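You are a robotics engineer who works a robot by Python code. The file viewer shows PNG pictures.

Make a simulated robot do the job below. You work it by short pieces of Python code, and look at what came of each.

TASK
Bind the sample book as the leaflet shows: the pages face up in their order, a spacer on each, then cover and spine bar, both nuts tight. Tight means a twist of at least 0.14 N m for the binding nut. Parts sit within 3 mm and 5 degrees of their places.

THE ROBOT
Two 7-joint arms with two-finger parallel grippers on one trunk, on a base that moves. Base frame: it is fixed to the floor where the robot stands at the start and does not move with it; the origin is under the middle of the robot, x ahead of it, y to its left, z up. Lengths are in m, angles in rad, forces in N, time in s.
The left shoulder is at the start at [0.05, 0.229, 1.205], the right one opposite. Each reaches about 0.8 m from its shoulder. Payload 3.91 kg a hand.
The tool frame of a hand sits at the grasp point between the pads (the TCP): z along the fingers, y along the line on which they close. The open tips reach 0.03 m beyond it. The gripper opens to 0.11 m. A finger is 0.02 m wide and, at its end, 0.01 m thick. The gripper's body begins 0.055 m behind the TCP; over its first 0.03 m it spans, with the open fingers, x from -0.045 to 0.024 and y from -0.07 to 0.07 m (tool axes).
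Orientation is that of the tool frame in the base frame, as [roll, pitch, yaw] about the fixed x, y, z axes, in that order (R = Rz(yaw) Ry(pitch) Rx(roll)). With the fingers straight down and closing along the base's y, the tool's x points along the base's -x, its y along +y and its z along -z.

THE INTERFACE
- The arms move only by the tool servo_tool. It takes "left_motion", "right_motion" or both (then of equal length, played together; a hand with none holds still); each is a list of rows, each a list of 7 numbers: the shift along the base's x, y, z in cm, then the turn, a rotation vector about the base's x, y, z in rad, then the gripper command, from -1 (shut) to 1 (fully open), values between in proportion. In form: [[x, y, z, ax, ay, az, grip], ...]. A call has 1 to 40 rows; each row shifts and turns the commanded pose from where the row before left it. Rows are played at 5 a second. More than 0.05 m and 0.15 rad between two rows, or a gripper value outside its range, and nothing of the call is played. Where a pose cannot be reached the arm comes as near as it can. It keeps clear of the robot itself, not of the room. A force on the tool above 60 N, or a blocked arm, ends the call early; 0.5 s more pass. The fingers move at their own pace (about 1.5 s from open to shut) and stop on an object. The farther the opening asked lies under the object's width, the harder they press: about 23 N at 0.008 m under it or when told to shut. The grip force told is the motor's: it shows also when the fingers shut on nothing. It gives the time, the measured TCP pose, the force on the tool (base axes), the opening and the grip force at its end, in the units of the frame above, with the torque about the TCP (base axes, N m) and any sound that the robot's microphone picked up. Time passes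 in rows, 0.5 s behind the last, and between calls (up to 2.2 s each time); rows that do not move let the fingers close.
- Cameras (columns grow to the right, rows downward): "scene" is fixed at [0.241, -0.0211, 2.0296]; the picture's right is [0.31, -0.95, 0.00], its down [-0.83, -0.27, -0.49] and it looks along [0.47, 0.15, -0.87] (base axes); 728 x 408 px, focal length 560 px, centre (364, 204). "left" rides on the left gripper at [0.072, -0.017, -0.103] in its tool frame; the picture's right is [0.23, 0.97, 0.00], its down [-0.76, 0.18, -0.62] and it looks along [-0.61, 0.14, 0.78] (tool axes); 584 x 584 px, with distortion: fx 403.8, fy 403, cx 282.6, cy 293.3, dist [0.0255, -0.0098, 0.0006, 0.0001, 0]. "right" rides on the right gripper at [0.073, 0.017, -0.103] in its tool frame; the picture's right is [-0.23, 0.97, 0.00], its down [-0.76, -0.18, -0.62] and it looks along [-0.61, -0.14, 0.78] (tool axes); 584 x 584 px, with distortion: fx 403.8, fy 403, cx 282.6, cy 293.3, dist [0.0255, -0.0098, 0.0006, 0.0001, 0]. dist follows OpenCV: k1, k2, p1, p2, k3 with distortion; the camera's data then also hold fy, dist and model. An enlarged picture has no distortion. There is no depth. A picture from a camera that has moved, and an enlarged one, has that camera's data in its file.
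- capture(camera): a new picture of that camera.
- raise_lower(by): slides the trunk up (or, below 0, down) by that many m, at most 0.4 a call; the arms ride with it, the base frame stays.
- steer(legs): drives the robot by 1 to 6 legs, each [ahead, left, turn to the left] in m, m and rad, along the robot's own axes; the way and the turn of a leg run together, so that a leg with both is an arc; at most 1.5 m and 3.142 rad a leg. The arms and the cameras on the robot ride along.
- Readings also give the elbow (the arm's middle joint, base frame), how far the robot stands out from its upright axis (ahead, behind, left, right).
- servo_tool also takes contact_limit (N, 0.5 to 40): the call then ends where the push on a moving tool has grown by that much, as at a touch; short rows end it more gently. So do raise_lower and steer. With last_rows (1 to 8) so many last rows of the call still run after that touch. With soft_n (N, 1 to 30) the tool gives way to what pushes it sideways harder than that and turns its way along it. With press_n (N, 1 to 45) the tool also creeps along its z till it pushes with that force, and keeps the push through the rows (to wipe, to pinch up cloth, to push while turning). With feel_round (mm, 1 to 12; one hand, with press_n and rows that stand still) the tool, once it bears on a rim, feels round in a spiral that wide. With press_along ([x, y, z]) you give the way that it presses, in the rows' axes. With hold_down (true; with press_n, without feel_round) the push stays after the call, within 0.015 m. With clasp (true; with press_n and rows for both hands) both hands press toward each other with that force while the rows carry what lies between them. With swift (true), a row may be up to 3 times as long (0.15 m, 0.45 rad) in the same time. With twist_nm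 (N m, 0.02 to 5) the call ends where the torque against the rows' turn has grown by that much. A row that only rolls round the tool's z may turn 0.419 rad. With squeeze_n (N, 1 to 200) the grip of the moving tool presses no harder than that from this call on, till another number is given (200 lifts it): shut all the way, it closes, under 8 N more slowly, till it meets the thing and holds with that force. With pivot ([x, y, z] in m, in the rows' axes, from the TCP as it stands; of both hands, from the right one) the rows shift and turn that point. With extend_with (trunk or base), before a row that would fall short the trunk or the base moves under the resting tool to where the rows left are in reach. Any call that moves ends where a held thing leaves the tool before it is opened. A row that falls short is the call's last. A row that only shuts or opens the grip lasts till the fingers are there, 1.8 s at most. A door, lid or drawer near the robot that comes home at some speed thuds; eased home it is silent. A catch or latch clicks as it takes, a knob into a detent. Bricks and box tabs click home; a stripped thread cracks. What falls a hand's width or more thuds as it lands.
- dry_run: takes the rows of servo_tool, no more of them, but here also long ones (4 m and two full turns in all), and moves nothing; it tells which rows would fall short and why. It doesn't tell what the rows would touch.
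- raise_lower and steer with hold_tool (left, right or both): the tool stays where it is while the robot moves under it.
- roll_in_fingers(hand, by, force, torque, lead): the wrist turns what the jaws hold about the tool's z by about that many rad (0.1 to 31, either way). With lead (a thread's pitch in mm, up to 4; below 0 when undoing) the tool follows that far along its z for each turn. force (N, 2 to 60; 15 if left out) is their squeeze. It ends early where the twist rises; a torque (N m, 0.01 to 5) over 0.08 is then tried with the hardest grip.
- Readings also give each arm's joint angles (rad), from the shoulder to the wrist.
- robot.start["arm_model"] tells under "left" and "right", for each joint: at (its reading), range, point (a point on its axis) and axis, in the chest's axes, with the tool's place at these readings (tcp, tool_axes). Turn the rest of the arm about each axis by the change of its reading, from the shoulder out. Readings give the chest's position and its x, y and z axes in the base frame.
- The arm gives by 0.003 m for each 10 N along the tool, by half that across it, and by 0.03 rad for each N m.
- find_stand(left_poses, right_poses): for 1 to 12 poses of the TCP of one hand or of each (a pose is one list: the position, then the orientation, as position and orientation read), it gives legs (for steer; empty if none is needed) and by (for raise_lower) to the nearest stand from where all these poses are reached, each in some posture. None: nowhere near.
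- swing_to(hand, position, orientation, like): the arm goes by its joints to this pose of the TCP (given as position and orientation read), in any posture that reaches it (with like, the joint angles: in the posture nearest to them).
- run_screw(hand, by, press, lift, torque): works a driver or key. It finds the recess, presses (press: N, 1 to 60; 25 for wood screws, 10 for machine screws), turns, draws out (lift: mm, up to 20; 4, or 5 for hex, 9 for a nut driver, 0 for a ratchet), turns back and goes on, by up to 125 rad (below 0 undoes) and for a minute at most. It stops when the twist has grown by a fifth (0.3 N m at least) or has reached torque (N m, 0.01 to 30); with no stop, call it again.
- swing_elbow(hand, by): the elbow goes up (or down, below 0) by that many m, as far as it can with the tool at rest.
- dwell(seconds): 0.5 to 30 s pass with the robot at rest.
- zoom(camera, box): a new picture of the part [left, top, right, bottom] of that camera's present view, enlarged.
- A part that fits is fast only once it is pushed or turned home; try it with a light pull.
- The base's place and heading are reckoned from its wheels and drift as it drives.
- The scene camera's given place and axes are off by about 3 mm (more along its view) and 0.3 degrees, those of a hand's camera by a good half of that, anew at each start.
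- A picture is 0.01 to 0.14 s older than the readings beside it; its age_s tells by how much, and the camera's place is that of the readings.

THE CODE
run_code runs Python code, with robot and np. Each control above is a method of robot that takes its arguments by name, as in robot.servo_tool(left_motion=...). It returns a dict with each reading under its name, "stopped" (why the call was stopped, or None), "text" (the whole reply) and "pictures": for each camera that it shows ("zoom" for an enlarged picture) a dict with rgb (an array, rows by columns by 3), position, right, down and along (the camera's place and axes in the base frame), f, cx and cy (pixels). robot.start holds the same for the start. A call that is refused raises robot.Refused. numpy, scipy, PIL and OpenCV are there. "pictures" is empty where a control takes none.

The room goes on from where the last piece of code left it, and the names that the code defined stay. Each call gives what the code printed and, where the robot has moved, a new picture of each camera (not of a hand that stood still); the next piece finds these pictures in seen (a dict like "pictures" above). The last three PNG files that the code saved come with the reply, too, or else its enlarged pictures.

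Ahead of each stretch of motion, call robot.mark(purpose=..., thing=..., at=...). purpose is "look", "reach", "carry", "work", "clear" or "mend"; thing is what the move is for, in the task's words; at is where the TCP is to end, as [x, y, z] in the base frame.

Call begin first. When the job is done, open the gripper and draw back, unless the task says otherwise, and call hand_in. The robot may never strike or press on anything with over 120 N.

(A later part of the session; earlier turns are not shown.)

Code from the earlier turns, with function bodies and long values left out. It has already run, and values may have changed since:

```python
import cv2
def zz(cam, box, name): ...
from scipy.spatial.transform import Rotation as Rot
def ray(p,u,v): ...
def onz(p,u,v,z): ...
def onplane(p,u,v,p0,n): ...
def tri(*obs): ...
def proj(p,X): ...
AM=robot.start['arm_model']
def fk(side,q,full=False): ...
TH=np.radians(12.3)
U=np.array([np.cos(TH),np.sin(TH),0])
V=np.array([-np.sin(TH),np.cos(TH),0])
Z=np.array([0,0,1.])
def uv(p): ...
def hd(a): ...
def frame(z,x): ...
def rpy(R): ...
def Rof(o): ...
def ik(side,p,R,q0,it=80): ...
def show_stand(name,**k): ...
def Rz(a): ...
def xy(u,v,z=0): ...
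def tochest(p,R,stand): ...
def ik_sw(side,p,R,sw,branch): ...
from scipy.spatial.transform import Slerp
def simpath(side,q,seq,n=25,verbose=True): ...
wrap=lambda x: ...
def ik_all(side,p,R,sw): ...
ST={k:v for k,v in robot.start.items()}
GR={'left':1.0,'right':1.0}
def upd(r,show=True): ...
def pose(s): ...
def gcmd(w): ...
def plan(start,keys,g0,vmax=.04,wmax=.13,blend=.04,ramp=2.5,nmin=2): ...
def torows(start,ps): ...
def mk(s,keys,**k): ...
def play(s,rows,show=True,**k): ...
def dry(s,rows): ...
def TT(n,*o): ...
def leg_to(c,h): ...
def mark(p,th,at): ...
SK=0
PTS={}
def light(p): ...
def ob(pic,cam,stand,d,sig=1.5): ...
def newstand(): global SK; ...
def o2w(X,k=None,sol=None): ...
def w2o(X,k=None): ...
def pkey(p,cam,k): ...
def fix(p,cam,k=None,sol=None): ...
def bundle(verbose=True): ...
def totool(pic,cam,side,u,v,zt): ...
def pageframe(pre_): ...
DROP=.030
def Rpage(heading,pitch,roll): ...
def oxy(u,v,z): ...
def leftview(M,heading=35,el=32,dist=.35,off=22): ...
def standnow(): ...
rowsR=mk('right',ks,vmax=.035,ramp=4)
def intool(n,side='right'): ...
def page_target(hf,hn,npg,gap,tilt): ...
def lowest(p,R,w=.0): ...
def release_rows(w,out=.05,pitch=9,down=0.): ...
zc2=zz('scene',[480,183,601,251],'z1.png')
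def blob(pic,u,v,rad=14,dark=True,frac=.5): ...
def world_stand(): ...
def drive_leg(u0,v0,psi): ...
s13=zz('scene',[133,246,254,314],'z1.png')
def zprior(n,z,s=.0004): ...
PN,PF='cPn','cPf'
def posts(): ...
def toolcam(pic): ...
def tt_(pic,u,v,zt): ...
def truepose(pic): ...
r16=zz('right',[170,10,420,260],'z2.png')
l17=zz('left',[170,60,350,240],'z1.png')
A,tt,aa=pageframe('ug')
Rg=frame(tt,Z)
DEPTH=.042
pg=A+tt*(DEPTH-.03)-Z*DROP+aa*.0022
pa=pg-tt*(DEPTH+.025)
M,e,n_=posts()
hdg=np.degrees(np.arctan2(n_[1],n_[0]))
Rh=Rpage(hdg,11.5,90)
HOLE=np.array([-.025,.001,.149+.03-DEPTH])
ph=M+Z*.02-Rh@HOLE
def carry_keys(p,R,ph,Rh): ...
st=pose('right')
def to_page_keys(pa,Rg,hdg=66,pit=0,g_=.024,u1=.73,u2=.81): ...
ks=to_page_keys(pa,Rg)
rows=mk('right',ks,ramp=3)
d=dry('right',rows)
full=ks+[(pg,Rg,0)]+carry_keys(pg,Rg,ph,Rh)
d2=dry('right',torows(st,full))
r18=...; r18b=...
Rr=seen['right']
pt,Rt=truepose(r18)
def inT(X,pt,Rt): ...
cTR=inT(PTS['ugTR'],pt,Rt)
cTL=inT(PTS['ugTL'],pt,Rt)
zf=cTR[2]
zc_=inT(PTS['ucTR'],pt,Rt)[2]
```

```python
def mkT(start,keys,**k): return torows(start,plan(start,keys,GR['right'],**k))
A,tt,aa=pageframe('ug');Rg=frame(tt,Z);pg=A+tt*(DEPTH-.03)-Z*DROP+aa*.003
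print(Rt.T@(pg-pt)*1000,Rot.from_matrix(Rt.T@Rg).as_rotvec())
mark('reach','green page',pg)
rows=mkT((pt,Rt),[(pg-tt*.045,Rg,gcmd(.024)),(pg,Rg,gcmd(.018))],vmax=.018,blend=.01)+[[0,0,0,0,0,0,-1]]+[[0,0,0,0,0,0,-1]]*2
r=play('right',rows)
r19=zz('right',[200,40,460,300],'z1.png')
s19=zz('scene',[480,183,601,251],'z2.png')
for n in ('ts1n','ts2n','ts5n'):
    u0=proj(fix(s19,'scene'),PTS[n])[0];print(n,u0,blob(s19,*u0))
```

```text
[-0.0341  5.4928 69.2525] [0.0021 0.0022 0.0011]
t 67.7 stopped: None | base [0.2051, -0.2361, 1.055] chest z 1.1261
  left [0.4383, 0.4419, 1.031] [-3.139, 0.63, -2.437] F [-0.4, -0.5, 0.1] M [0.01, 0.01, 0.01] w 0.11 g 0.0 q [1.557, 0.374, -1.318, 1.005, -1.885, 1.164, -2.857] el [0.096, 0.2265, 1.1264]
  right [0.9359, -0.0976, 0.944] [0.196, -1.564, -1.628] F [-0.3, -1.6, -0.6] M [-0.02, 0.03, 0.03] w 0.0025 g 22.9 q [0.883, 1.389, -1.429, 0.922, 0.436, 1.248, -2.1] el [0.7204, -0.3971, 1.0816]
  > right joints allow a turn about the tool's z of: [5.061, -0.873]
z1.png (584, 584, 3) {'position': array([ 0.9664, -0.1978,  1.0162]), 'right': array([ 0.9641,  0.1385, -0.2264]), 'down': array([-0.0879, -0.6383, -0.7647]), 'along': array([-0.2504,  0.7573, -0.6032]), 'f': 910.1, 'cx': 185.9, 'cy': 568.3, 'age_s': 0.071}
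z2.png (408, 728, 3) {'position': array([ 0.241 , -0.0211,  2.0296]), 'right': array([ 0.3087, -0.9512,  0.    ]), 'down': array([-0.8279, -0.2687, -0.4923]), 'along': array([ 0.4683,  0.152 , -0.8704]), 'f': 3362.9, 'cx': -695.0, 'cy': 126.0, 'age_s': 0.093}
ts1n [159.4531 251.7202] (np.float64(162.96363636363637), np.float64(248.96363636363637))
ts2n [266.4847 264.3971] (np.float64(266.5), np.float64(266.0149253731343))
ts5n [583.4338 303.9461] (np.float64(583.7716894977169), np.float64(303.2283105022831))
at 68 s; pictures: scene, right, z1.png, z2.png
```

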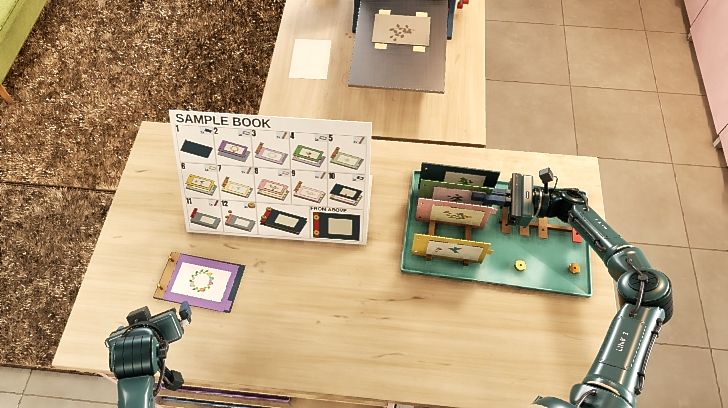

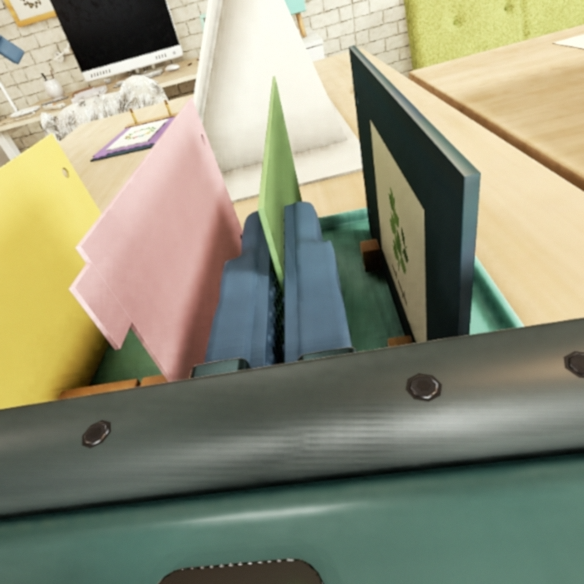

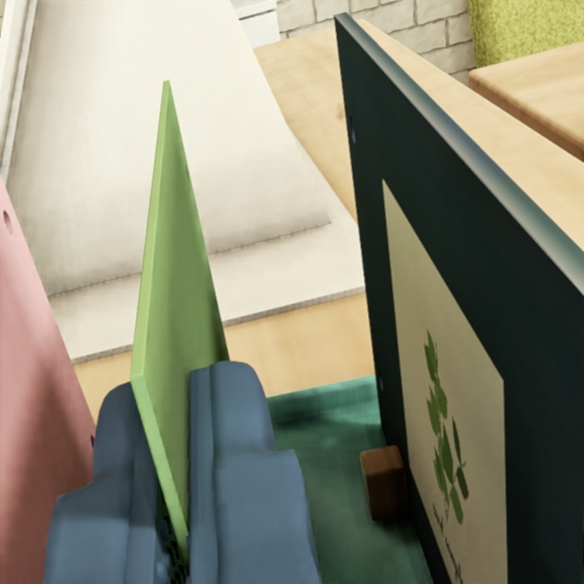

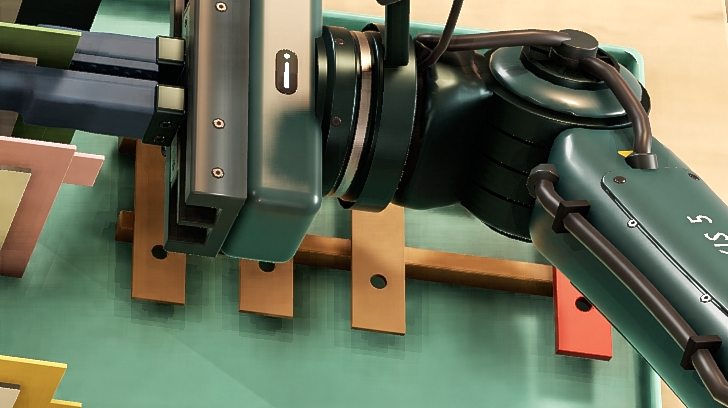

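```python
print(tt_(r19,131,377,-.012)*1000,tt_(r19,163,82,.147)*1000)
p,R=pose('right')
mark('carry','green page',p+Z*.125)
rows=[[0,0,dz,0,0,0,-1] for dz in (.2,.4,.6,.9,1.5,2.4,2.8,2.2,1.2,.4)]
r=play('right',rows)
r20=zz('right',[200,40,460,300],'z1.png')
```

```text
[ 30.7398   0.4552 -12.    ] [ 30.1224   0.6365 147.    ]
t 70.8 stopped: None | base [0.2051, -0.2361, 1.055] chest z 1.1261
  left [0.4383, 0.4419, 1.031] [-3.139, 0.63, -2.437] F [0.1, 0.0, 0.4] M [0.0, -0.03, 0.0] w 0.11 g 0.0 q [1.557, 0.374, -1.318, 1.005, -1.885, 1.164, -2.857] el [0.096, 0.2265, 1.1264]
  right [0.9354, -0.0969, 1.0693] [0.378, -1.567, -1.806] F [0.8, -0.6, 0.0] M [-0.04, 0.01, -0.01] w 0.0025 g 22.8 q [1.059, 1.567, -1.264, 1.131, 0.183, 1.11, -1.782] el [0.707, -0.4379, 1.121]
  > right joints allow a turn about the tool's z of: [4.712, -1.222]
z1.png (584, 584, 3) {'position': array([ 0.9658, -0.1961,  1.1403]), 'right': array([ 0.9645,  0.1375, -0.2255]), 'down': array([-0.0875, -0.6392, -0.7641]), 'along': array([-0.2491,  0.7566, -0.6045]), 'f': 910.1, 'cx': 185.9, 'cy': 568.3, 'age_s': 0.072}
at 71 s; pictures: scene, right, z1.png
```

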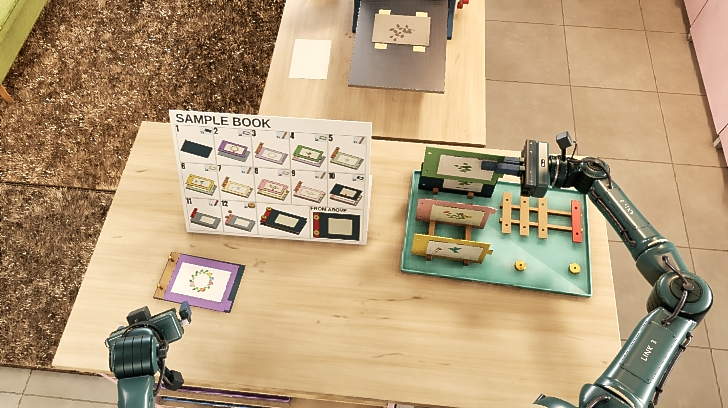

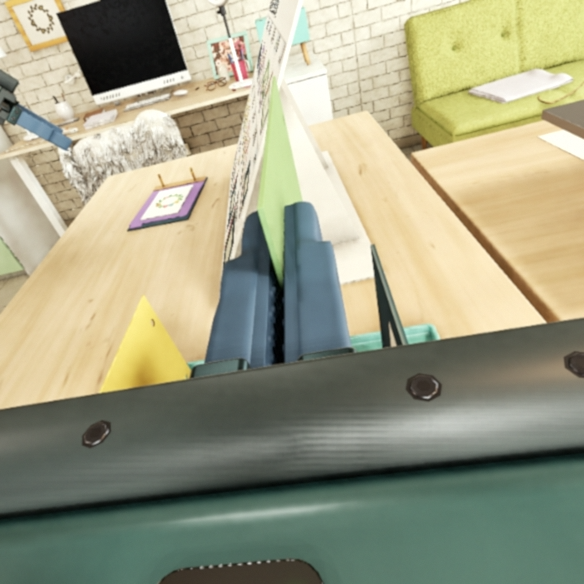

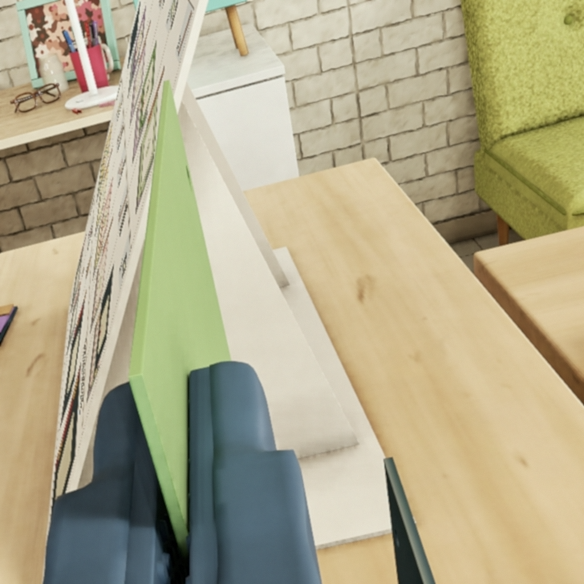

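```python
def simrows(side,q,rows,stand,kc=0.0,lam=1e-3,wo=.3,sub=4,trace=False):
    lim=np.array(AM[side]['range']);mid=lim.mean(1);half=(lim[:,1]-lim[:,0])/2
    q=np.array(q,float);p,R=fk(side,q);H=Rz(-stand[1]);out=[]
    for row in rows:
        for s_ in range(sub):
            p=p+H@np.array(row[:3])/100/sub;R=cv2.Rodrigues(H@np.array(row[3:6])/sub)[0]@R
            for it in range(3):
                x,Rc,P,Ax=fk(side,q,True)
                e_=np.r_[p-x,wo*cv2.Rodrigues(R@Rc.T)[0].ravel()]
                J=np.vstack([np.cross(Ax,x-P).T,wo*Ax.T]);Jp=J.T@np.linalg.inv(J@J.T+lam**2*np.eye(6))
                dq=Jp@e_
                if it==0: dq+=(np.eye(7)-Jp@J)@(-kc*(q-mid)/half)/sub
                q=np.clip(q+dq,lim[:,0]+.02,lim[:,1]-.02)
        x,Rc,P,Ax=fk(side,q,True);out.append(np.r_[q,P[3][2]+stand[0][2],np.linalg.norm(p-x)])
    return np.array(out)
st1=(np.array([.2122,-.2391,1.13]),1.061)
for kc in (0,.05,.1,.2,.4):
    o=simrows('right',[1.337,1.695,-1.998,1.491,0.552,1.045,-2.344],rowsR,st1,kc=kc);print(kc,np.round(o[-1],2))
print('actual [0.974, 0.162, -0.738, 0.887, 1.251, -0.323, -2.161] .972')
p,R=pose('right')
HOLE=np.array([-.024,.001,.137]);M,e,n_=posts();hdg=np.degrees(np.arctan2(n_[1],n_[0]));Rh=Rpage(hdg,11.5,90);ph=M+Z*.012-Rh@HOLE
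var={'a':[(p+Z*.017-U*.06,Rpage(97,0,60),-1),(oxy(.69,-.12,1.08),Rpage(94,14,90),-1),(oxy(.665,.10,1.02),Rpage(95,15,90),-1),(ph+Z*.025,Rh,-1),(ph,Rh,-1)],
'b':[(oxy(.80,-.24,1.09),Rpage(95,5,85),-1),(oxy(.70,-.08,1.07),Rpage(90,22,90),-1),(oxy(.67,.10,1.02),Rpage(93,20,90),-1),(ph+Z*.025,Rh,-1),(ph,Rh,-1)],
'c':[(oxy(.80,-.22,1.09),Rpage(100,5,90),-1),(oxy(.70,-.05,1.07),Rpage(108,10,90),-1),(oxy(.67,.12,1.02),Rpage(102,12,90),-1),(ph+Z*.025,Rh,-1),(ph,Rh,-1)]}
for k,ks in var.items():
    rows=mk('right',ks);dry('right',rows)
    for kc in (0,.1,.2):
        o=simrows('right',ST['right_joint angles'],rows,standnow(),kc=kc);print(k,kc,np.round(o[-1],2),'min elbow',o[:,7].min().round(3),'q2max',o[:,1].max().round(2))
```

```text
0 [-1.13  2.55  0.72  1.27 -0.86 -0.53  1.42  1.23  0.28]
0.05 [-1.13  2.55  0.72  1.27 -0.86 -0.53  1.42  1.23  0.28]
0.1 [-1.13  2.55  0.72  1.27 -0.86 -0.53  1.42  1.23  0.28]
0.2 [-1.13  2.55  0.72  1.27 -0.86 -0.53  1.42  1.23  0.28]
0.4 [-1.13  2.55  0.73  1.27 -0.86 -0.53  1.42  1.23  0.28]
actual [0.974, 0.162, -0.738, 0.887, 1.251, -0.323, -2.161] .972
28 rows: every row is in reach
a 0 [-1.13  2.55  0.72  1.2  -0.92 -0.52  1.49  1.22  0.31] min elbow 1.122 q2max 2.55
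a 0.1 [-1.13  2.55  0.72  1.2  -0.92 -0.52  1.49  1.22  0.31] min elbow 1.122 q2max 2.55
a 0.2 [-1.13  2.55  0.72  1.2  -0.92 -0.52  1.49  1.22  0.31] min elbow 1.122 q2max 2.55
29 rows: every row is in reach
b 0 [-1.13  2.55  0.72  1.2  -0.92 -0.52  1.49  1.22  0.31] min elbow 1.123 q2max 2.55
b 0.1 [-1.13  2.55  0.72  1.2  -0.92 -0.52  1.49  1.22  0.31] min elbow 1.123 q2max 2.55
b 0.2 [-1.13  2.55  0.72  1.2  -0.92 -0.52  1.49  1.22  0.31] min elbow 1.123 q2max 2.55
30 rows: every row is in reach
c 0 [ 1.13  0.16 -1.04  0.7  -1.29  0.21  0.65  1.    0.  ] min elbow 1.002 q2max 1.76
c 0.1 [ 1.12  0.16 -1.01  0.7  -1.33  0.23  0.66  1.    0.  ] min elbow 1.0 q2max 1.78
c 0.2 [ 1.1   0.15 -0.96  0.7  -1.39  0.24  0.68  1.    0.  ] min elbow 0.997 q2max 1.79
at 71 s; pictures: scene
```

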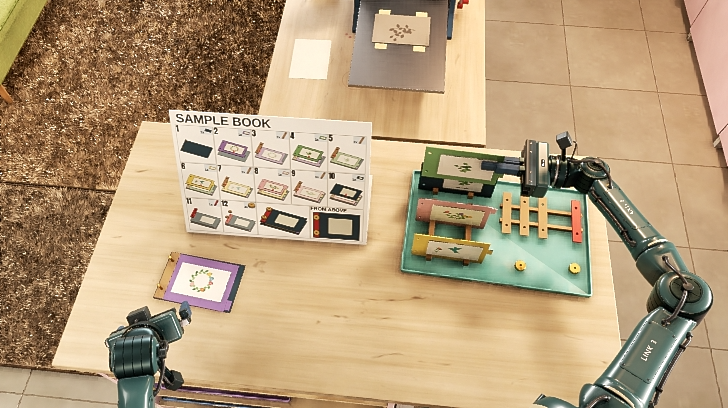

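```python
LF=[np.array([.7673,.1449,.861]),np.array([.672,.553,.861]),np.array([.9174,.1827,1.118])]
def clear(ps,page=True,depth=.042,L=.159):
    pl,Rl=pose('left');lp=np.array([pl+Rl@np.array([x,y,z]) for x in(-.01,.01) for y in(-.072,-.055,.055,.072) for z in(.03,0,-.03,-.055)])
    a0,a1,a2=[w2o(x) for x in LF];ex=(a1-a0);Wd=np.linalg.norm(ex);ex/=Wd;ey=a2-a0;ey-=ex*(ey@ex);Hh=np.linalg.norm(ey);ey/=Hh;en=np.cross(ex,ey)
    z0=.03-depth
    pts=[(x,y,z) for x in(-.045,.024) for y in(-.058,.058) for z in(-.055,-.095)]+[(.095,y,z) for y in (0,.035) for z in(-.09,-.125)]+[(x,y,.03) for x in(-.01,.01) for y in(-.02,.02)]
    if page: pts+=[(x,0,z) for x in np.linspace(-.079,.03,8) for z in np.linspace(z0,z0+L,10)]
    pts=np.array(pts);dl=df=dr=9
    for p,R,_ in ps:
        X=p+pts@R.T;dl=min(dl,np.linalg.norm(X[:,None]-lp[None],axis=2).min())
        Y=X-a0;c=np.c_[Y@ex,Y@ey,Y@en];df=min(df,np.linalg.norm(c-np.c_[np.clip(c[:,0],0,Wd),np.clip(c[:,1],0,Hh),np.zeros(len(c))],axis=1).min())
        W=o2w(X);u_,v_=W@U,W@V;m=(u_>.745)&(u_<.945)&(v_>-.31)&(v_<-.12)
        if m.any(): dr=min(dr,X[m,2].min()-.977)
    print('clearance: left hand %.3f leaflet %.3f over rack %.3f'%(dl,df,dr))
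ks=[(oxy(.81,-.23,1.09),Rpage(100,4,88),-1),(oxy(.71,-.06,1.06),Rpage(105,10,90),-1),(oxy(.69,.11,.99),Rpage(99,12,90),-1),(ph+Z*.02,Rh,-1),(ph,Rh,-1)]
ps=plan(pose('right'),ks,-1,vmax=.036,blend=.03,ramp=3);clear(ps)
rows=torows(pose('right'),ps);d=dry('right',rows)
print(np.round(simrows('right',ST['right_joint angles'],rows,standnow(),kc=.1)[-1],2))
if 'every row' in d['text']:
    mark('carry','green page',ph)
    r=play('right',rows)
    s21=zz('scene',[130,240,251,308],'z1.png')
    l21=zz('left',[205,105,315,215],'z2.png')
    r21=zz('right',[255,75,395,225],'z3.png')
```

```text
clearance: left hand 0.070 leaflet 0.041 over rack 0.014
31 rows: every row is in reach
[ 1.12  0.16 -1.02  0.7  -1.33  0.22  0.66  1.    0.  ]
t 78.2 stopped: None | base [0.2051, -0.2361, 1.055] chest z 1.1325
  left [0.4383, 0.4419, 1.031] [-3.139, 0.63, -2.437] F [0.2, -0.2, -1.0] M [0.0, -0.02, 0.02] w 0.11 g 0.1 q [1.546, 0.375, -1.321, 1.011, -1.89, 1.155, -2.854] el [0.0944, 0.2277, 1.1295]
  right [0.6164, 0.4092, 0.9329] [-1.772, -0.001, 0.099] F [0.1, -0.1, 0.4] M [-0.01, -0.07, -0.01] w 0.0025 g 23.4 q [1.161, 0.173, -1.175, 0.684, -1.002, 0.175, 0.478] el [0.5985, -0.0732, 1.0173]
  > right joints allow a turn about the tool's z of: [4.014, -3.665]
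z1.png (408, 728, 3) {'position': array([ 0.241 , -0.0211,  2.0296]), 'right': array([ 0.3087, -0.9512,  0.    ]), 'down': array([-0.8279, -0.2687, -0.4923]), 'along': array([ 0.4683,  0.152 , -0.8704]), 'f': 3362.9, 'cx': 1405.0, 'cy': -216.0, 'age_s': 0.08}
z2.png (584, 584, 3) {'position': array([0.3576, 0.3523, 1.0719]), 'right': array([-0.7701,  0.6235, -0.135 ]), 'down': array([0.0738, 0.2972, 0.9519]), 'along': array([ 0.6337,  0.7231, -0.2749]), 'f': 2146.6, 'cx': 411.8, 'cy': 999.6, 'age_s': 0.067}
z3.png (584, 584, 3) {'position': array([0.6987, 0.3118, 0.9357]), 'right': array([-0.2058, -0.2177, -0.9541]), 'down': array([-0.7018, -0.6466,  0.2989]), 'along': array([-0.682 ,  0.7311, -0.0197]), 'f': 1580.7, 'cx': 126.5, 'cy': 851.3, 'age_s': 0.092}
at 78 s; pictures: scene, right, z1.png, z2.png, z3.png
```

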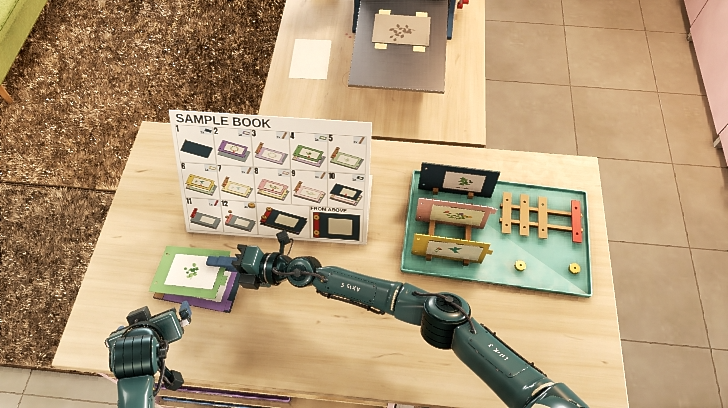

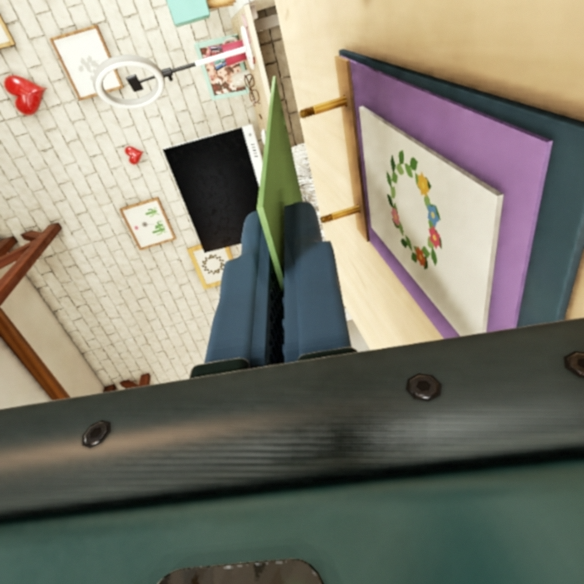

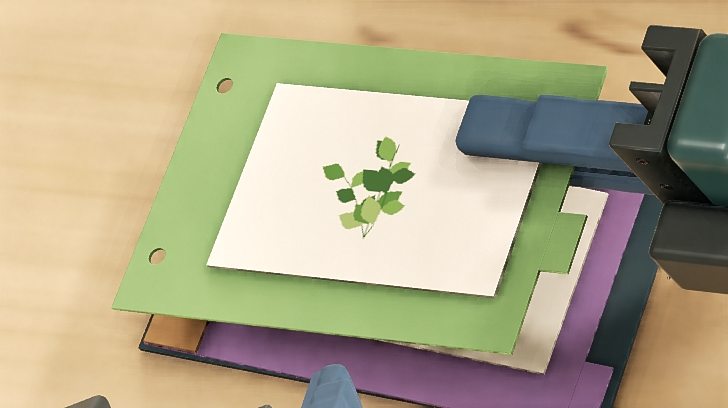

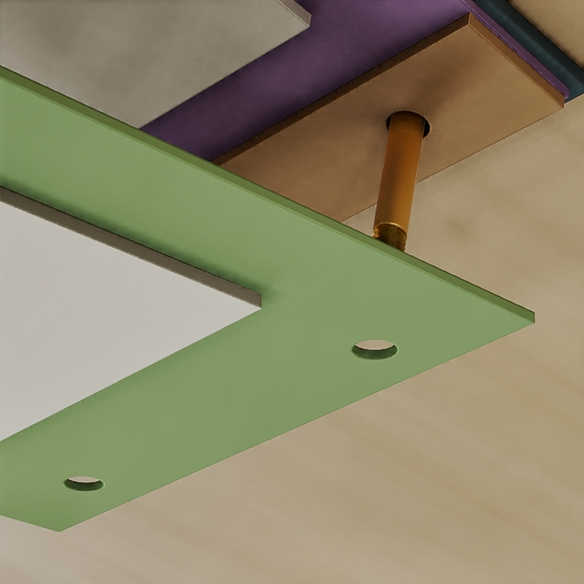

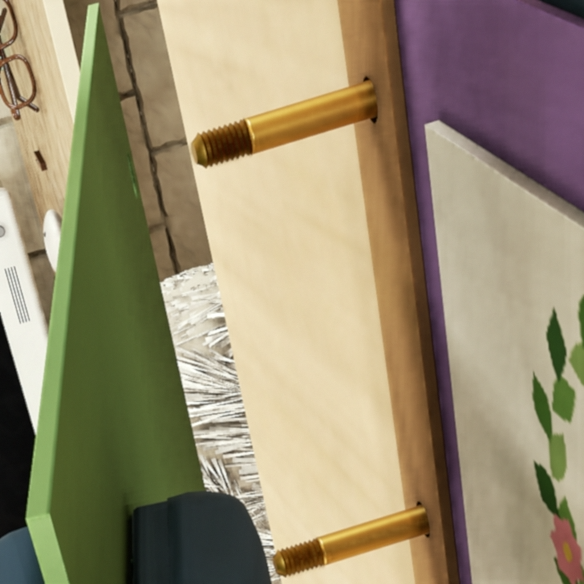

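```python
ob(s21,'scene',0,{'e_hf':(225,85.5),'e_hn':(157.5,255.5),'e_TL':(221,34),'e_BL':(112,307),'e_pBL':(207,264.5),'e_TR':(606,67)},.8)
ob(l21,'left',SK,{'e_hn':(375,349.5),'e_hf':(84,483.5),'e_TL':(60,532),'e_BL':(535,323),'e_pBL':(261,308),'cpBL':(311,27),'e_sh':(409,124),'e_sc':(564,106)})
ob(l17,'left',SK,{'e_sh':(361,219),'e_sc':(456,206)});zprior('e_sh',.866,.001);zprior('e_sc',.866,.001)
ob(r21,'right',SK,{'cPf':(193,151),'cPn':(276,565),'e_TL':(87,5),'e_TR':(28,518),'cpTL':(426,125)})
sd=bundle(False)
pt,Rt=truepose(r21)
for n in ('e_hf','e_hn','e_TL','e_TR','e_BL',PF,PN): print(n,w2o(PTS[n]),inT(PTS[n],pt,Rt)*1000)
print('tip-hole',(w2o(PTS[PF])-w2o(PTS['e_hf']))*1000,(w2o(PTS[PN])-w2o(PTS['e_hn']))*1000)
print(pt-pose('right')[0],lowest(pt,Rt))
```

```text
rms 0.3510511173248428
('s', 3) [-0.88  3.11 20.85] +- [1.01 1.19 1.71]
e_hf [0.6127 0.543  0.9034] [  9.5602   0.7467 136.8371]
e_hn [0.5454 0.5363 0.9032] [-58.0917   0.9341 136.706 ]
e_TL [0.6323 0.5551 0.9014] [ 30.2312   0.7634 147.0914]
e_TR [0.6483 0.3999 0.9338] [ 30.9604   0.3567 -12.2128]
e_BL [0.5236 0.5438 0.9012] [-79.0365   0.9028 146.5612]
cPf [0.6133 0.5427 0.8925] [ 10.0669  11.5453 138.5966]
cPn [0.5457 0.5361 0.8922] [-57.7831  11.7542 138.7358]
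tip-hole [  0.5587  -0.3921 -10.9315] [  0.3361  -0.1523 -11.007 ]
[-0.0001 -0.0004 -0.0013] 0.885842215185186
at 78 s; pictures: none, as the robot has not moved
```

```python
p,R=pose('right')
mark('carry','green page',p+[.00045,-.0001,-.016])
rows=[[.045,-.01,-.25,0,0,0,-1]]+[[0,0,dz,0,0,0,-1] for dz in (-.35,-.3,-.25,-.25,-.2)]
r=play('right',rows,contact_limit=3)
s22=zz('scene',[130,240,251,308],'z1.png')
l22=zz('left',[205,95,315,205],'z2.png')
```

```text
t 79.7 stopped: None | base [0.2051, -0.2361, 1.055] chest z 1.1325
  left [0.4383, 0.4419, 1.031] [-3.139, 0.63, -2.437] F [-0.7, 0.0, -0.4] M [0.04, 0.01, -0.02] w 0.11 g 0.2 q [1.546, 0.375, -1.321, 1.011, -1.89, 1.155, -2.854] el [0.0944, 0.2277, 1.1295]
  right [0.617, 0.409, 0.9167] [-1.776, 0.001, 0.1] F [-0.4, 0.2, -0.6] M [0.0, 0.03, -0.03] w 0.0025 g 22.7 q [1.115, 0.134, -1.063, 0.627, -0.99, 0.211, 0.346] el [0.587, -0.0664, 1.0082]
  > right joints allow a turn about the tool's z of: [3.84, -3.491]
z1.png (408, 728, 3) {'position': array([ 0.241 , -0.0211,  2.0296]), 'right': array([ 0.3087, -0.9512,  0.    ]), 'down': array([-0.8279, -0.2687, -0.4923]), 'along': array([ 0.4683,  0.152 , -0.8704]), 'f': 3362.9, 'cx': 1405.0, 'cy': -216.0, 'age_s': 0.064}
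z2.png (584, 584, 3) {'position': array([0.3576, 0.3523, 1.0719]), 'right': array([-0.7701,  0.6235, -0.135 ]), 'down': array([0.0739, 0.2972, 0.9519]), 'along': array([ 0.6337,  0.7232, -0.2749]), 'f': 2146.6, 'cx': 411.8, 'cy': 1052.4, 'age_s': 0.084}
at 80 s; pictures: scene, right, z1.png, z2.png
```

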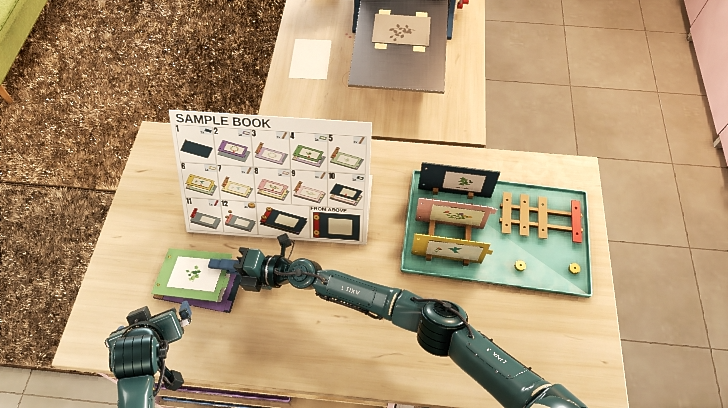

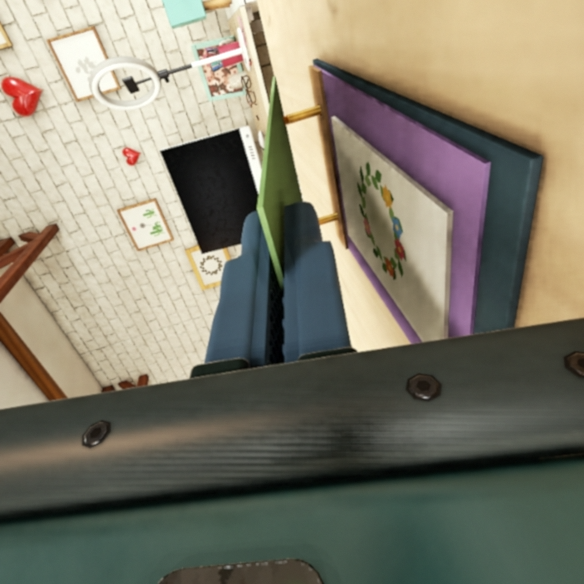

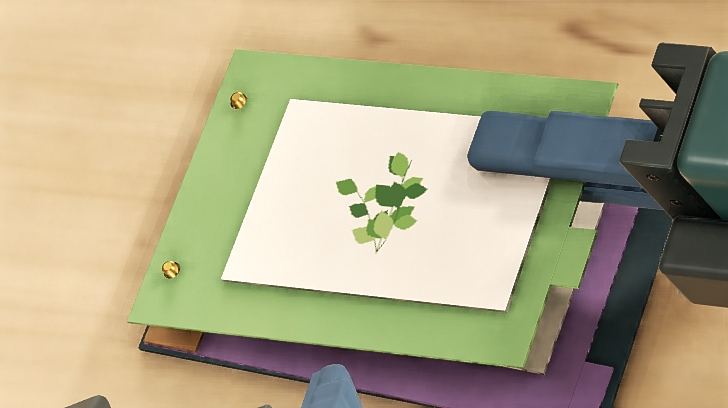

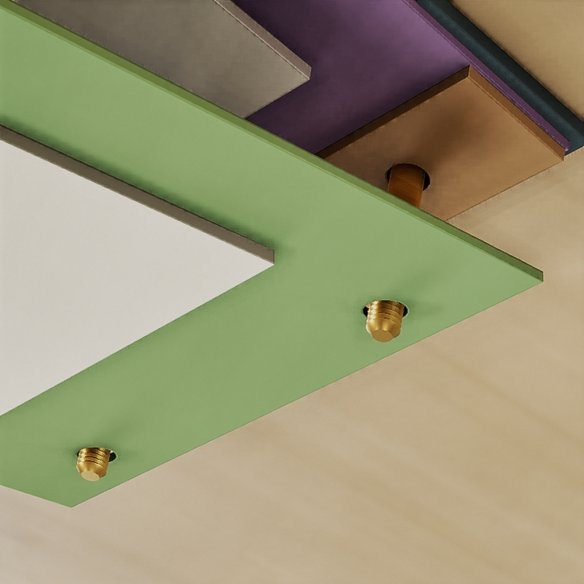

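```python
def spacer_keys(p,R,name,gap=.072,w0=.052):
    A,B=w2o(PTS['t'+name+'f']),w2o(PTS['t'+name+'n']);ds=A-B;ds[2]=0;Rsp=frame(-Z,ds);psp=(A+B)/2;psp[2]=.8765
    ks=[(p+[.003,-.04,.04],R,gcmd(w0)),(oxy(.67,.02,1.05),Rpage(92,45,90),gcmd(.04)),(oxy(.79,-.24,1.065),Rpage(97,76,90),gcmd(.03)),(psp+Z*.175-ds*.2,Rsp,gcmd(.027)),(psp+Z*gap,Rsp,gcmd(.027))]
    return ks,psp,Rsp
PTS['ts3n']=onz(fix(zc2,'scene'),378.2,281,PTS['ts3f'][2])
p,R=pose('right')
ps=release_rows(.052,out=.062,down=.002)
print([round(lowest(a_,b_,.052),4) for a_,b_,_ in ps])
rows1=torows((p,R),ps);e1=ps[-1][:2]
ks,psp,Rsp=spacer_keys(*e1,'s3')
ps2=plan(e1,ks,gcmd(.052),ramp=2.5);clear(ps2,page=False);rows2=torows(e1,ps2)
d=dry('right',rows1+rows2)
o=simrows('right',ST['right_joint angles'],rows1+rows2,standnow(),kc=.1);print(np.round(o[::5],2),np.round(o[-1],2))
if 'every row' in d['text']:
    mark('clear','green page',e1[0])
    r=play('right',rows1,show=False);print(r['stopped'],ST['right_wrist_force'])
    l23=zz('left',[190,50,340,200],'z1.png')
```

```text
[np.float64(0.8711), np.float64(0.8711), np.float64(0.8711), np.float64(0.8711), np.float64(0.8711), np.float64(0.8721), np.float64(0.8732), np.float64(0.8724), np.float64(0.8724), np.float64(0.8724), np.float64(0.8724)]
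clearance: left hand 0.120 leaflet 0.049 over rack 0.046
35 rows: every row is in reach
[[ 1.12  0.14 -1.07  0.63 -0.98  0.21  0.34  1.01  0.  ]
 [ 1.15  0.17 -1.18  0.67 -0.92  0.18  0.39  1.01  0.  ]
 [ 1.49  0.39 -1.97  1.07 -0.64 -0.07  0.8   1.1   0.  ]
 [ 2.16  0.55 -2.55  1.66 -0.1  -0.1   0.7   1.27  0.01]
 [ 2.52  1.02 -2.54  1.83 -1.14  0.76  1.52  1.26  0.  ]
 [ 2.57  1.35 -2.38  1.6  -1.27  1.51  1.12  1.19  0.  ]
 [ 2.33  1.49 -2.05  1.23 -1.6   1.83  0.63  1.15  0.  ]] [ 1.92  1.51 -1.92  1.17 -1.55  1.57  0.57  1.14  0.  ]
None [-0.1, 0.0, 0.6]
z1.png (584, 584, 3) {'position': array([0.3576, 0.3523, 1.072 ]), 'right': array([-0.7701,  0.6235, -0.135 ]), 'down': array([0.0738, 0.2971, 0.952 ]), 'along': array([ 0.6337,  0.7232, -0.2749]), 'f': 1575.5, 'cx': 360.4, 'cy': 946.3, 'age_s': 0.086}
at 84 s; pictures: scene, right, z1.png
```

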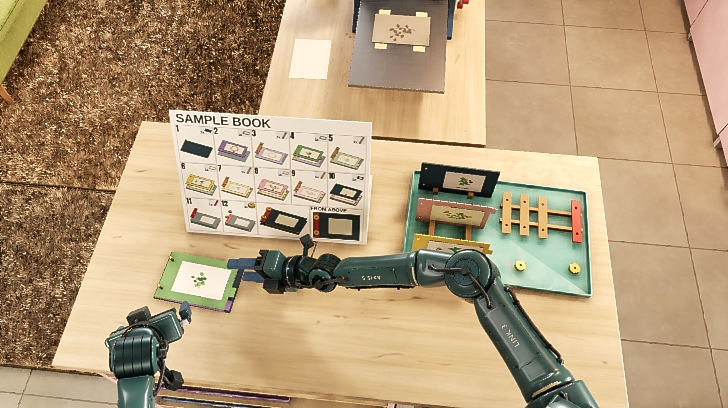

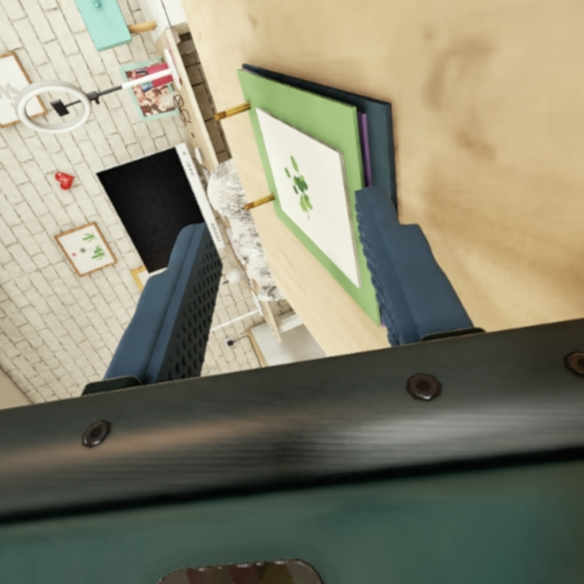

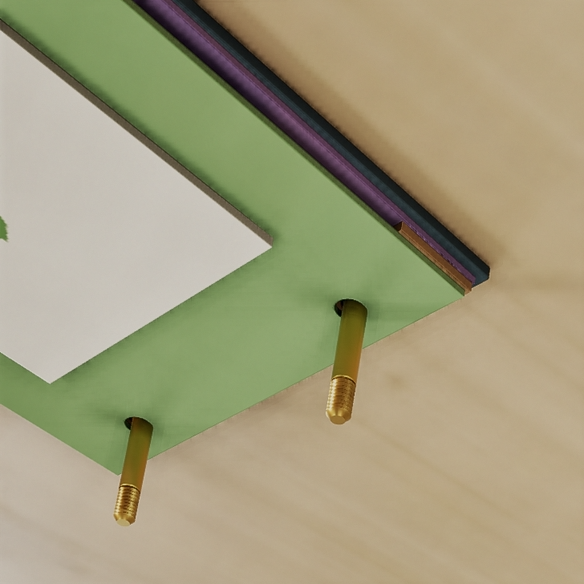

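```python
ks,psp,Rsp=spacer_keys(*pose('right'),'s3');rows=mk('right',ks);d=dry('right',rows)
if 'every row' in d['text']:
    mark('reach','spacer',psp+Z*.025)
    r=play('right',rows)
    r24=zz('right',[160,40,400,290],'z1.png')
    s24=zz('scene',[133,246,254,314],'z2.png')
    print(proj(fix(r24,'right'),[PTS['t'+n] for n in ('s3f','s3n','s2f','s2n')]))
```

```text
24 rows: every row is in reach
t 90.1 stopped: None | base [0.2051, -0.2361, 1.055] chest z 1.1315
  left [0.4383, 0.4419, 1.031] [-3.139, 0.63, -2.437] F [-0.5, -0.4, -0.9] M [0.01, -0.02, 0.03] w 0.11 g 0.1 q [1.55, 0.375, -1.319, 1.009, -1.888, 1.157, -2.854] el [0.0942, 0.2257, 1.1326]
  right [0.9564, -0.2413, 0.9491] [3.14, 0.004, 0.145] F [-1.3, -0.9, 1.3] M [-0.05, 0.01, 0.0] w 0.0271 g 0.2 q [2.077, 1.501, -2.101, 1.164, 1.613, -1.562, -2.578] el [0.715, -0.4195, 1.1413]
  > right joints allow a turn about the tool's z of: [5.585, -0.349]
z1.png (584, 584, 3) {'position': array([ 1.0313, -0.2482,  1.0509]), 'right': array([-0.0865, -0.9963,  0.0016]), 'down': array([-0.7776,  0.0684,  0.6251]), 'along': array([-0.6228,  0.0528, -0.7805]), 'f': 948.3, 'cx': 298.0, 'cy': 591.7, 'age_s': 0.093}
z2.png (408, 728, 3) {'position': array([ 0.241 , -0.0211,  2.0296]), 'right': array([ 0.3087, -0.9512,  0.    ]), 'down': array([-0.8279, -0.2687, -0.4923]), 'along': array([ 0.4683,  0.152 , -0.8704]), 'f': 3362.9, 'cx': 1387.0, 'cy': -252.0, 'age_s': 0.081}
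[[257.1538 151.0116]
 [337.6651 485.2556]
 [ 20.6194 204.3354]
 [145.9051 520.9686]]
at 90 s; pictures: scene, right, z1.png, z2.png
```

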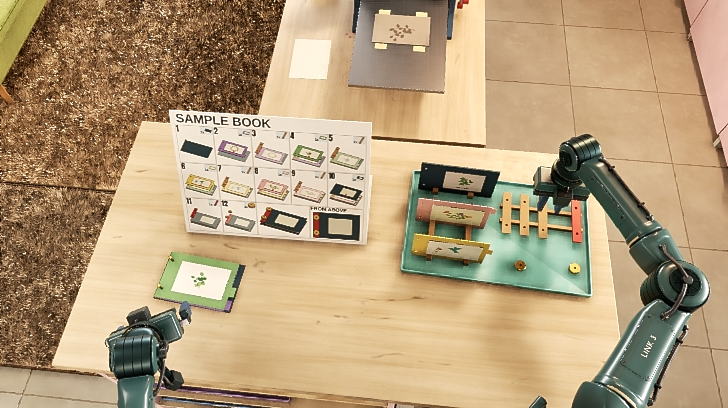

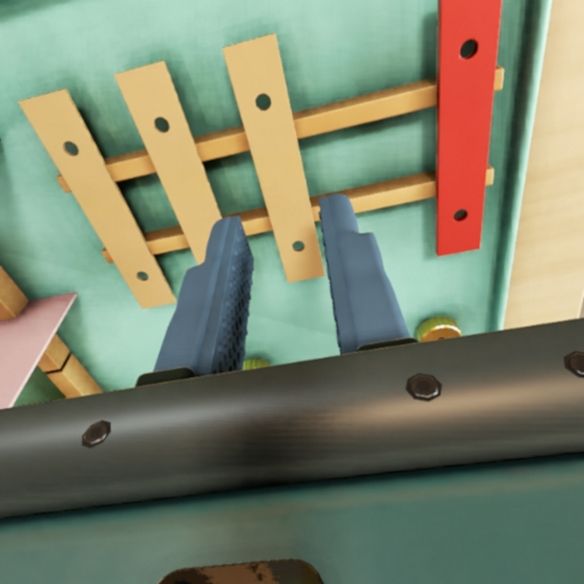

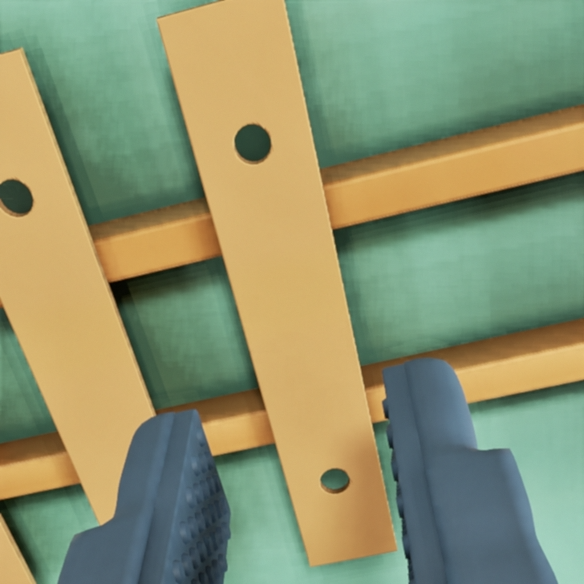

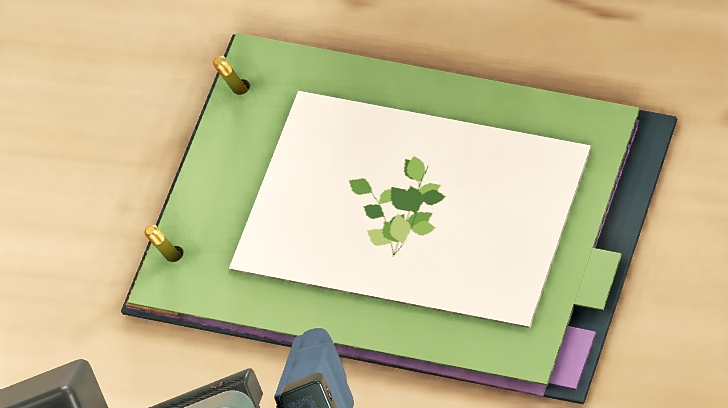

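```python
from scipy.optimize import brentq
def holes_in_tool(pf,pxf,pn,pxn,D=.0678):
    zt=brentq(lambda z:np.linalg.norm(tt_(pf,*pxf,z)-tt_(pn,*pxn,z))-D,-.02,.25);return tt_(pf,*pxf,zt),tt_(pn,*pxn,zt)
def grip_spacer(hf,hn,thing='spacer',top=.0248):
    p,R=pose('right');ds=R@(hf-hn);ds[2]=0;Rs=frame(-Z,ds);c=p+R@((hf+hn)/2);tg=c+Z*top
    print('spacer top',c,'shift',(tg-p)*1000)
    mark('reach',thing,tg)
    rows=mk('right',[(np.r_[tg[:2],p[2]-.02],Rs,gcmd(.027)),(tg,Rs,gcmd(.027))],vmax=.014,blend=.01)+[[0,0,0,0,0,0,-1]]
    return play('right',rows)
hf,hn=holes_in_tool(r24,(252.5,143),r24,(335,481));print(hf*1000,hn*1000)
ob(r24,'right',SK,{'ts3f':(252.5,143),'ts2f':(16,197)});ob(seen['right'],'right',SK,{'ts5f':(469,48),'ts5n':(460.5,215.5),'ts1f':(71,148.5),'ts1n':(142.5,276)},.8)
r=grip_spacer(hf,hn)
r25=zz('right',[190,90,400,340],'z1.png')
```

```text
[35.6788 -0.1561 70.16  ] [-32.1212  -0.1304  70.16  ]
spacer top [ 0.9579 -0.2411  0.8789] shift [  1.4778   0.2476 -45.3667]
t 92.1 stopped: None | base [0.2051, -0.2361, 1.055] chest z 1.1315
  left [0.4383, 0.4419, 1.031] [-3.139, 0.63, -2.437] F [0.3, 0.3, -1.3] M [0.02, -0.01, 0.04] w 0.11 g 0.0 q [1.548, 0.375, -1.319, 1.009, -1.888, 1.157, -2.854] el [0.0942, 0.2257, 1.1326]
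  right [0.9571, -0.2416, 0.9033] [-3.137, -0.005, 0.144] F [-0.1, -0.1, -0.1] M [0.02, 0.0, 0.01] w 0.0191 g 23.1 q [1.963, 1.497, -2.14, 1.157, 1.67, -1.414, -2.587] el [0.7192, -0.4211, 1.1375]
  > right joints allow a turn about the tool's z of: [5.585, -0.349]
z1.png (584, 584, 3) {'position': array([ 1.0312, -0.2491,  1.0068]), 'right': array([-0.0848, -0.9964, -0.005 ]), 'down': array([-0.7813,  0.0633,  0.621 ]), 'along': array([-0.6184,  0.0566, -0.7839]), 'f': 945.1, 'cx': 263.0, 'cy': 474.4, 'age_s': 0.08}
at 92 s; pictures: scene, right, z1.png
```

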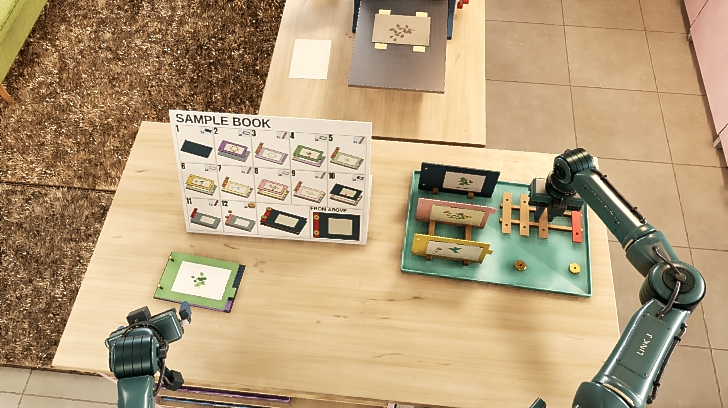

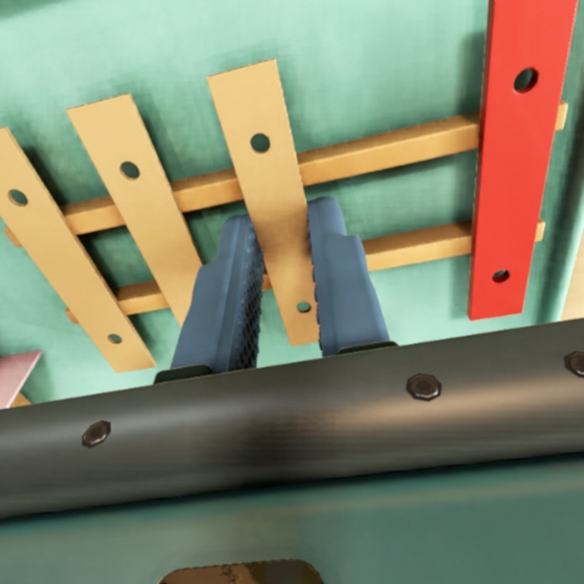

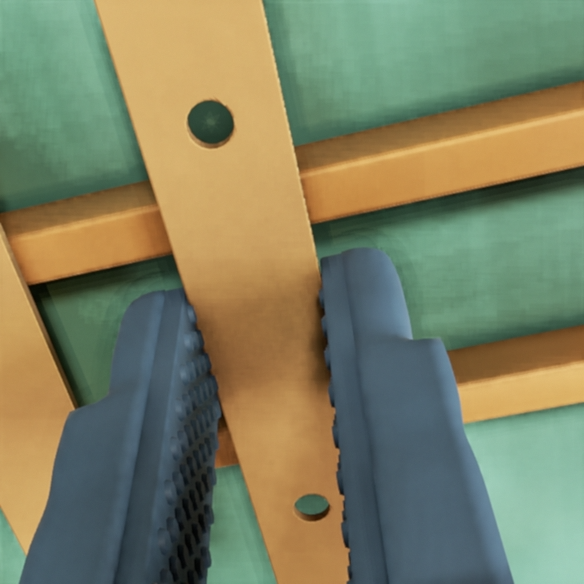

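```python
def carry_strip(thing,lift=.145,vB=.06,short=.05,zup=.085,via=True):
    cw,hw=world_stand();psi_now=np.degrees(hw-TH)
    lg,cB=drive_leg(.153,vB,49.5);shift=cB-np.r_[ST['robot x, y, heading'][:2],0]
    M,e,n_=posts();Rput=frame(-Z,e);tg=M+Z*zup-n_*short
    c0=np.r_[ST['robot x, y, heading'][:2],0];Hh=Rz(-lg[2]);pc_=c0+Hh@(tg-cB)
    p,R=pose('right')
    ks=[(p+Z*lift,R,-1),(oxy(.72,-.15,p[2]+lift),Rput,-1),(pc_,Hh@Rput,-1)] if via else [(p+Z*lift,R,-1),(pc_,Hh@Rput,-1)]
    ps=plan((p,R),ks,-1,ramp=3);clear(ps,page=False);rows=torows((p,R),ps);d=dry('right',rows)
    if 'every row' not in d['text']: return None
    mark('carry',thing,tg)
    r=play('right',rows,show=False);print(r['stopped'],ST['right_gripper_width'])
    if r['stopped']: return r
    r=upd(robot.steer(legs=[lg]));newstand();return r
print(holes_in_tool(r25,(211,124),r25,(311.5,507)))
r=carry_strip('spacer')
r26=zz('right',[90,60,340,330],'z1.png')
s26=zz('scene',[133,240,254,308],'z2.png')
```

```text
(array([0.0342, 0.0003, 0.0252]), array([-0.0336,  0.0002,  0.0252]))
clearance: left hand 0.202 leaflet 0.125 over rack 0.041
20 rows: every row is in reach
None 0.0191
t 99.3 stopped: None | base [0.148, 0.096, 1.05] chest z 1.1319
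  left [0.3794, 0.7722, 1.0299] [-3.141, 0.628, -2.44] F [-0.5, -0.1, -0.6] M [0.0, -0.04, 0.01] w 0.11 g 0.0 q [1.55, 0.374, -1.319, 1.009, -1.888, 1.159, -2.854] el [0.036, 0.5563, 1.1263]
  right [0.5864, 0.4915, 0.977] [3.141, -0.003, 0.086] F [0.8, 0.2, 0.1] M [0.0, 0.02, 0.01] w 0.0191 g 22.7 q [1.815, 0.525, -1.868, 1.276, 1.822, -1.471, -1.468] el [0.6246, 0.1929, 1.192]
z1.png (584, 584, 3) {'position': array([0.66  , 0.482 , 1.0822]), 'right': array([-0.1409, -0.99  ,  0.0011]), 'down': array([-0.7755,  0.111 ,  0.6216]), 'along': array([-0.6155,  0.0867, -0.7834]), 'f': 876.7, 'cx': 437.6, 'cy': 504.1, 'age_s': 0.063}
z2.png (408, 728, 3) {'position': array([ 0.241 , -0.0211,  2.0296]), 'right': array([ 0.3087, -0.9512,  0.    ]), 'down': array([-0.8279, -0.2687, -0.4923]), 'along': array([ 0.4683,  0.152 , -0.8704]), 'f': 3362.9, 'cx': 1387.0, 'cy': -216.0, 'age_s': 0.085}
at 99 s; pictures: scene, right, left, z1.png, z2.png
```

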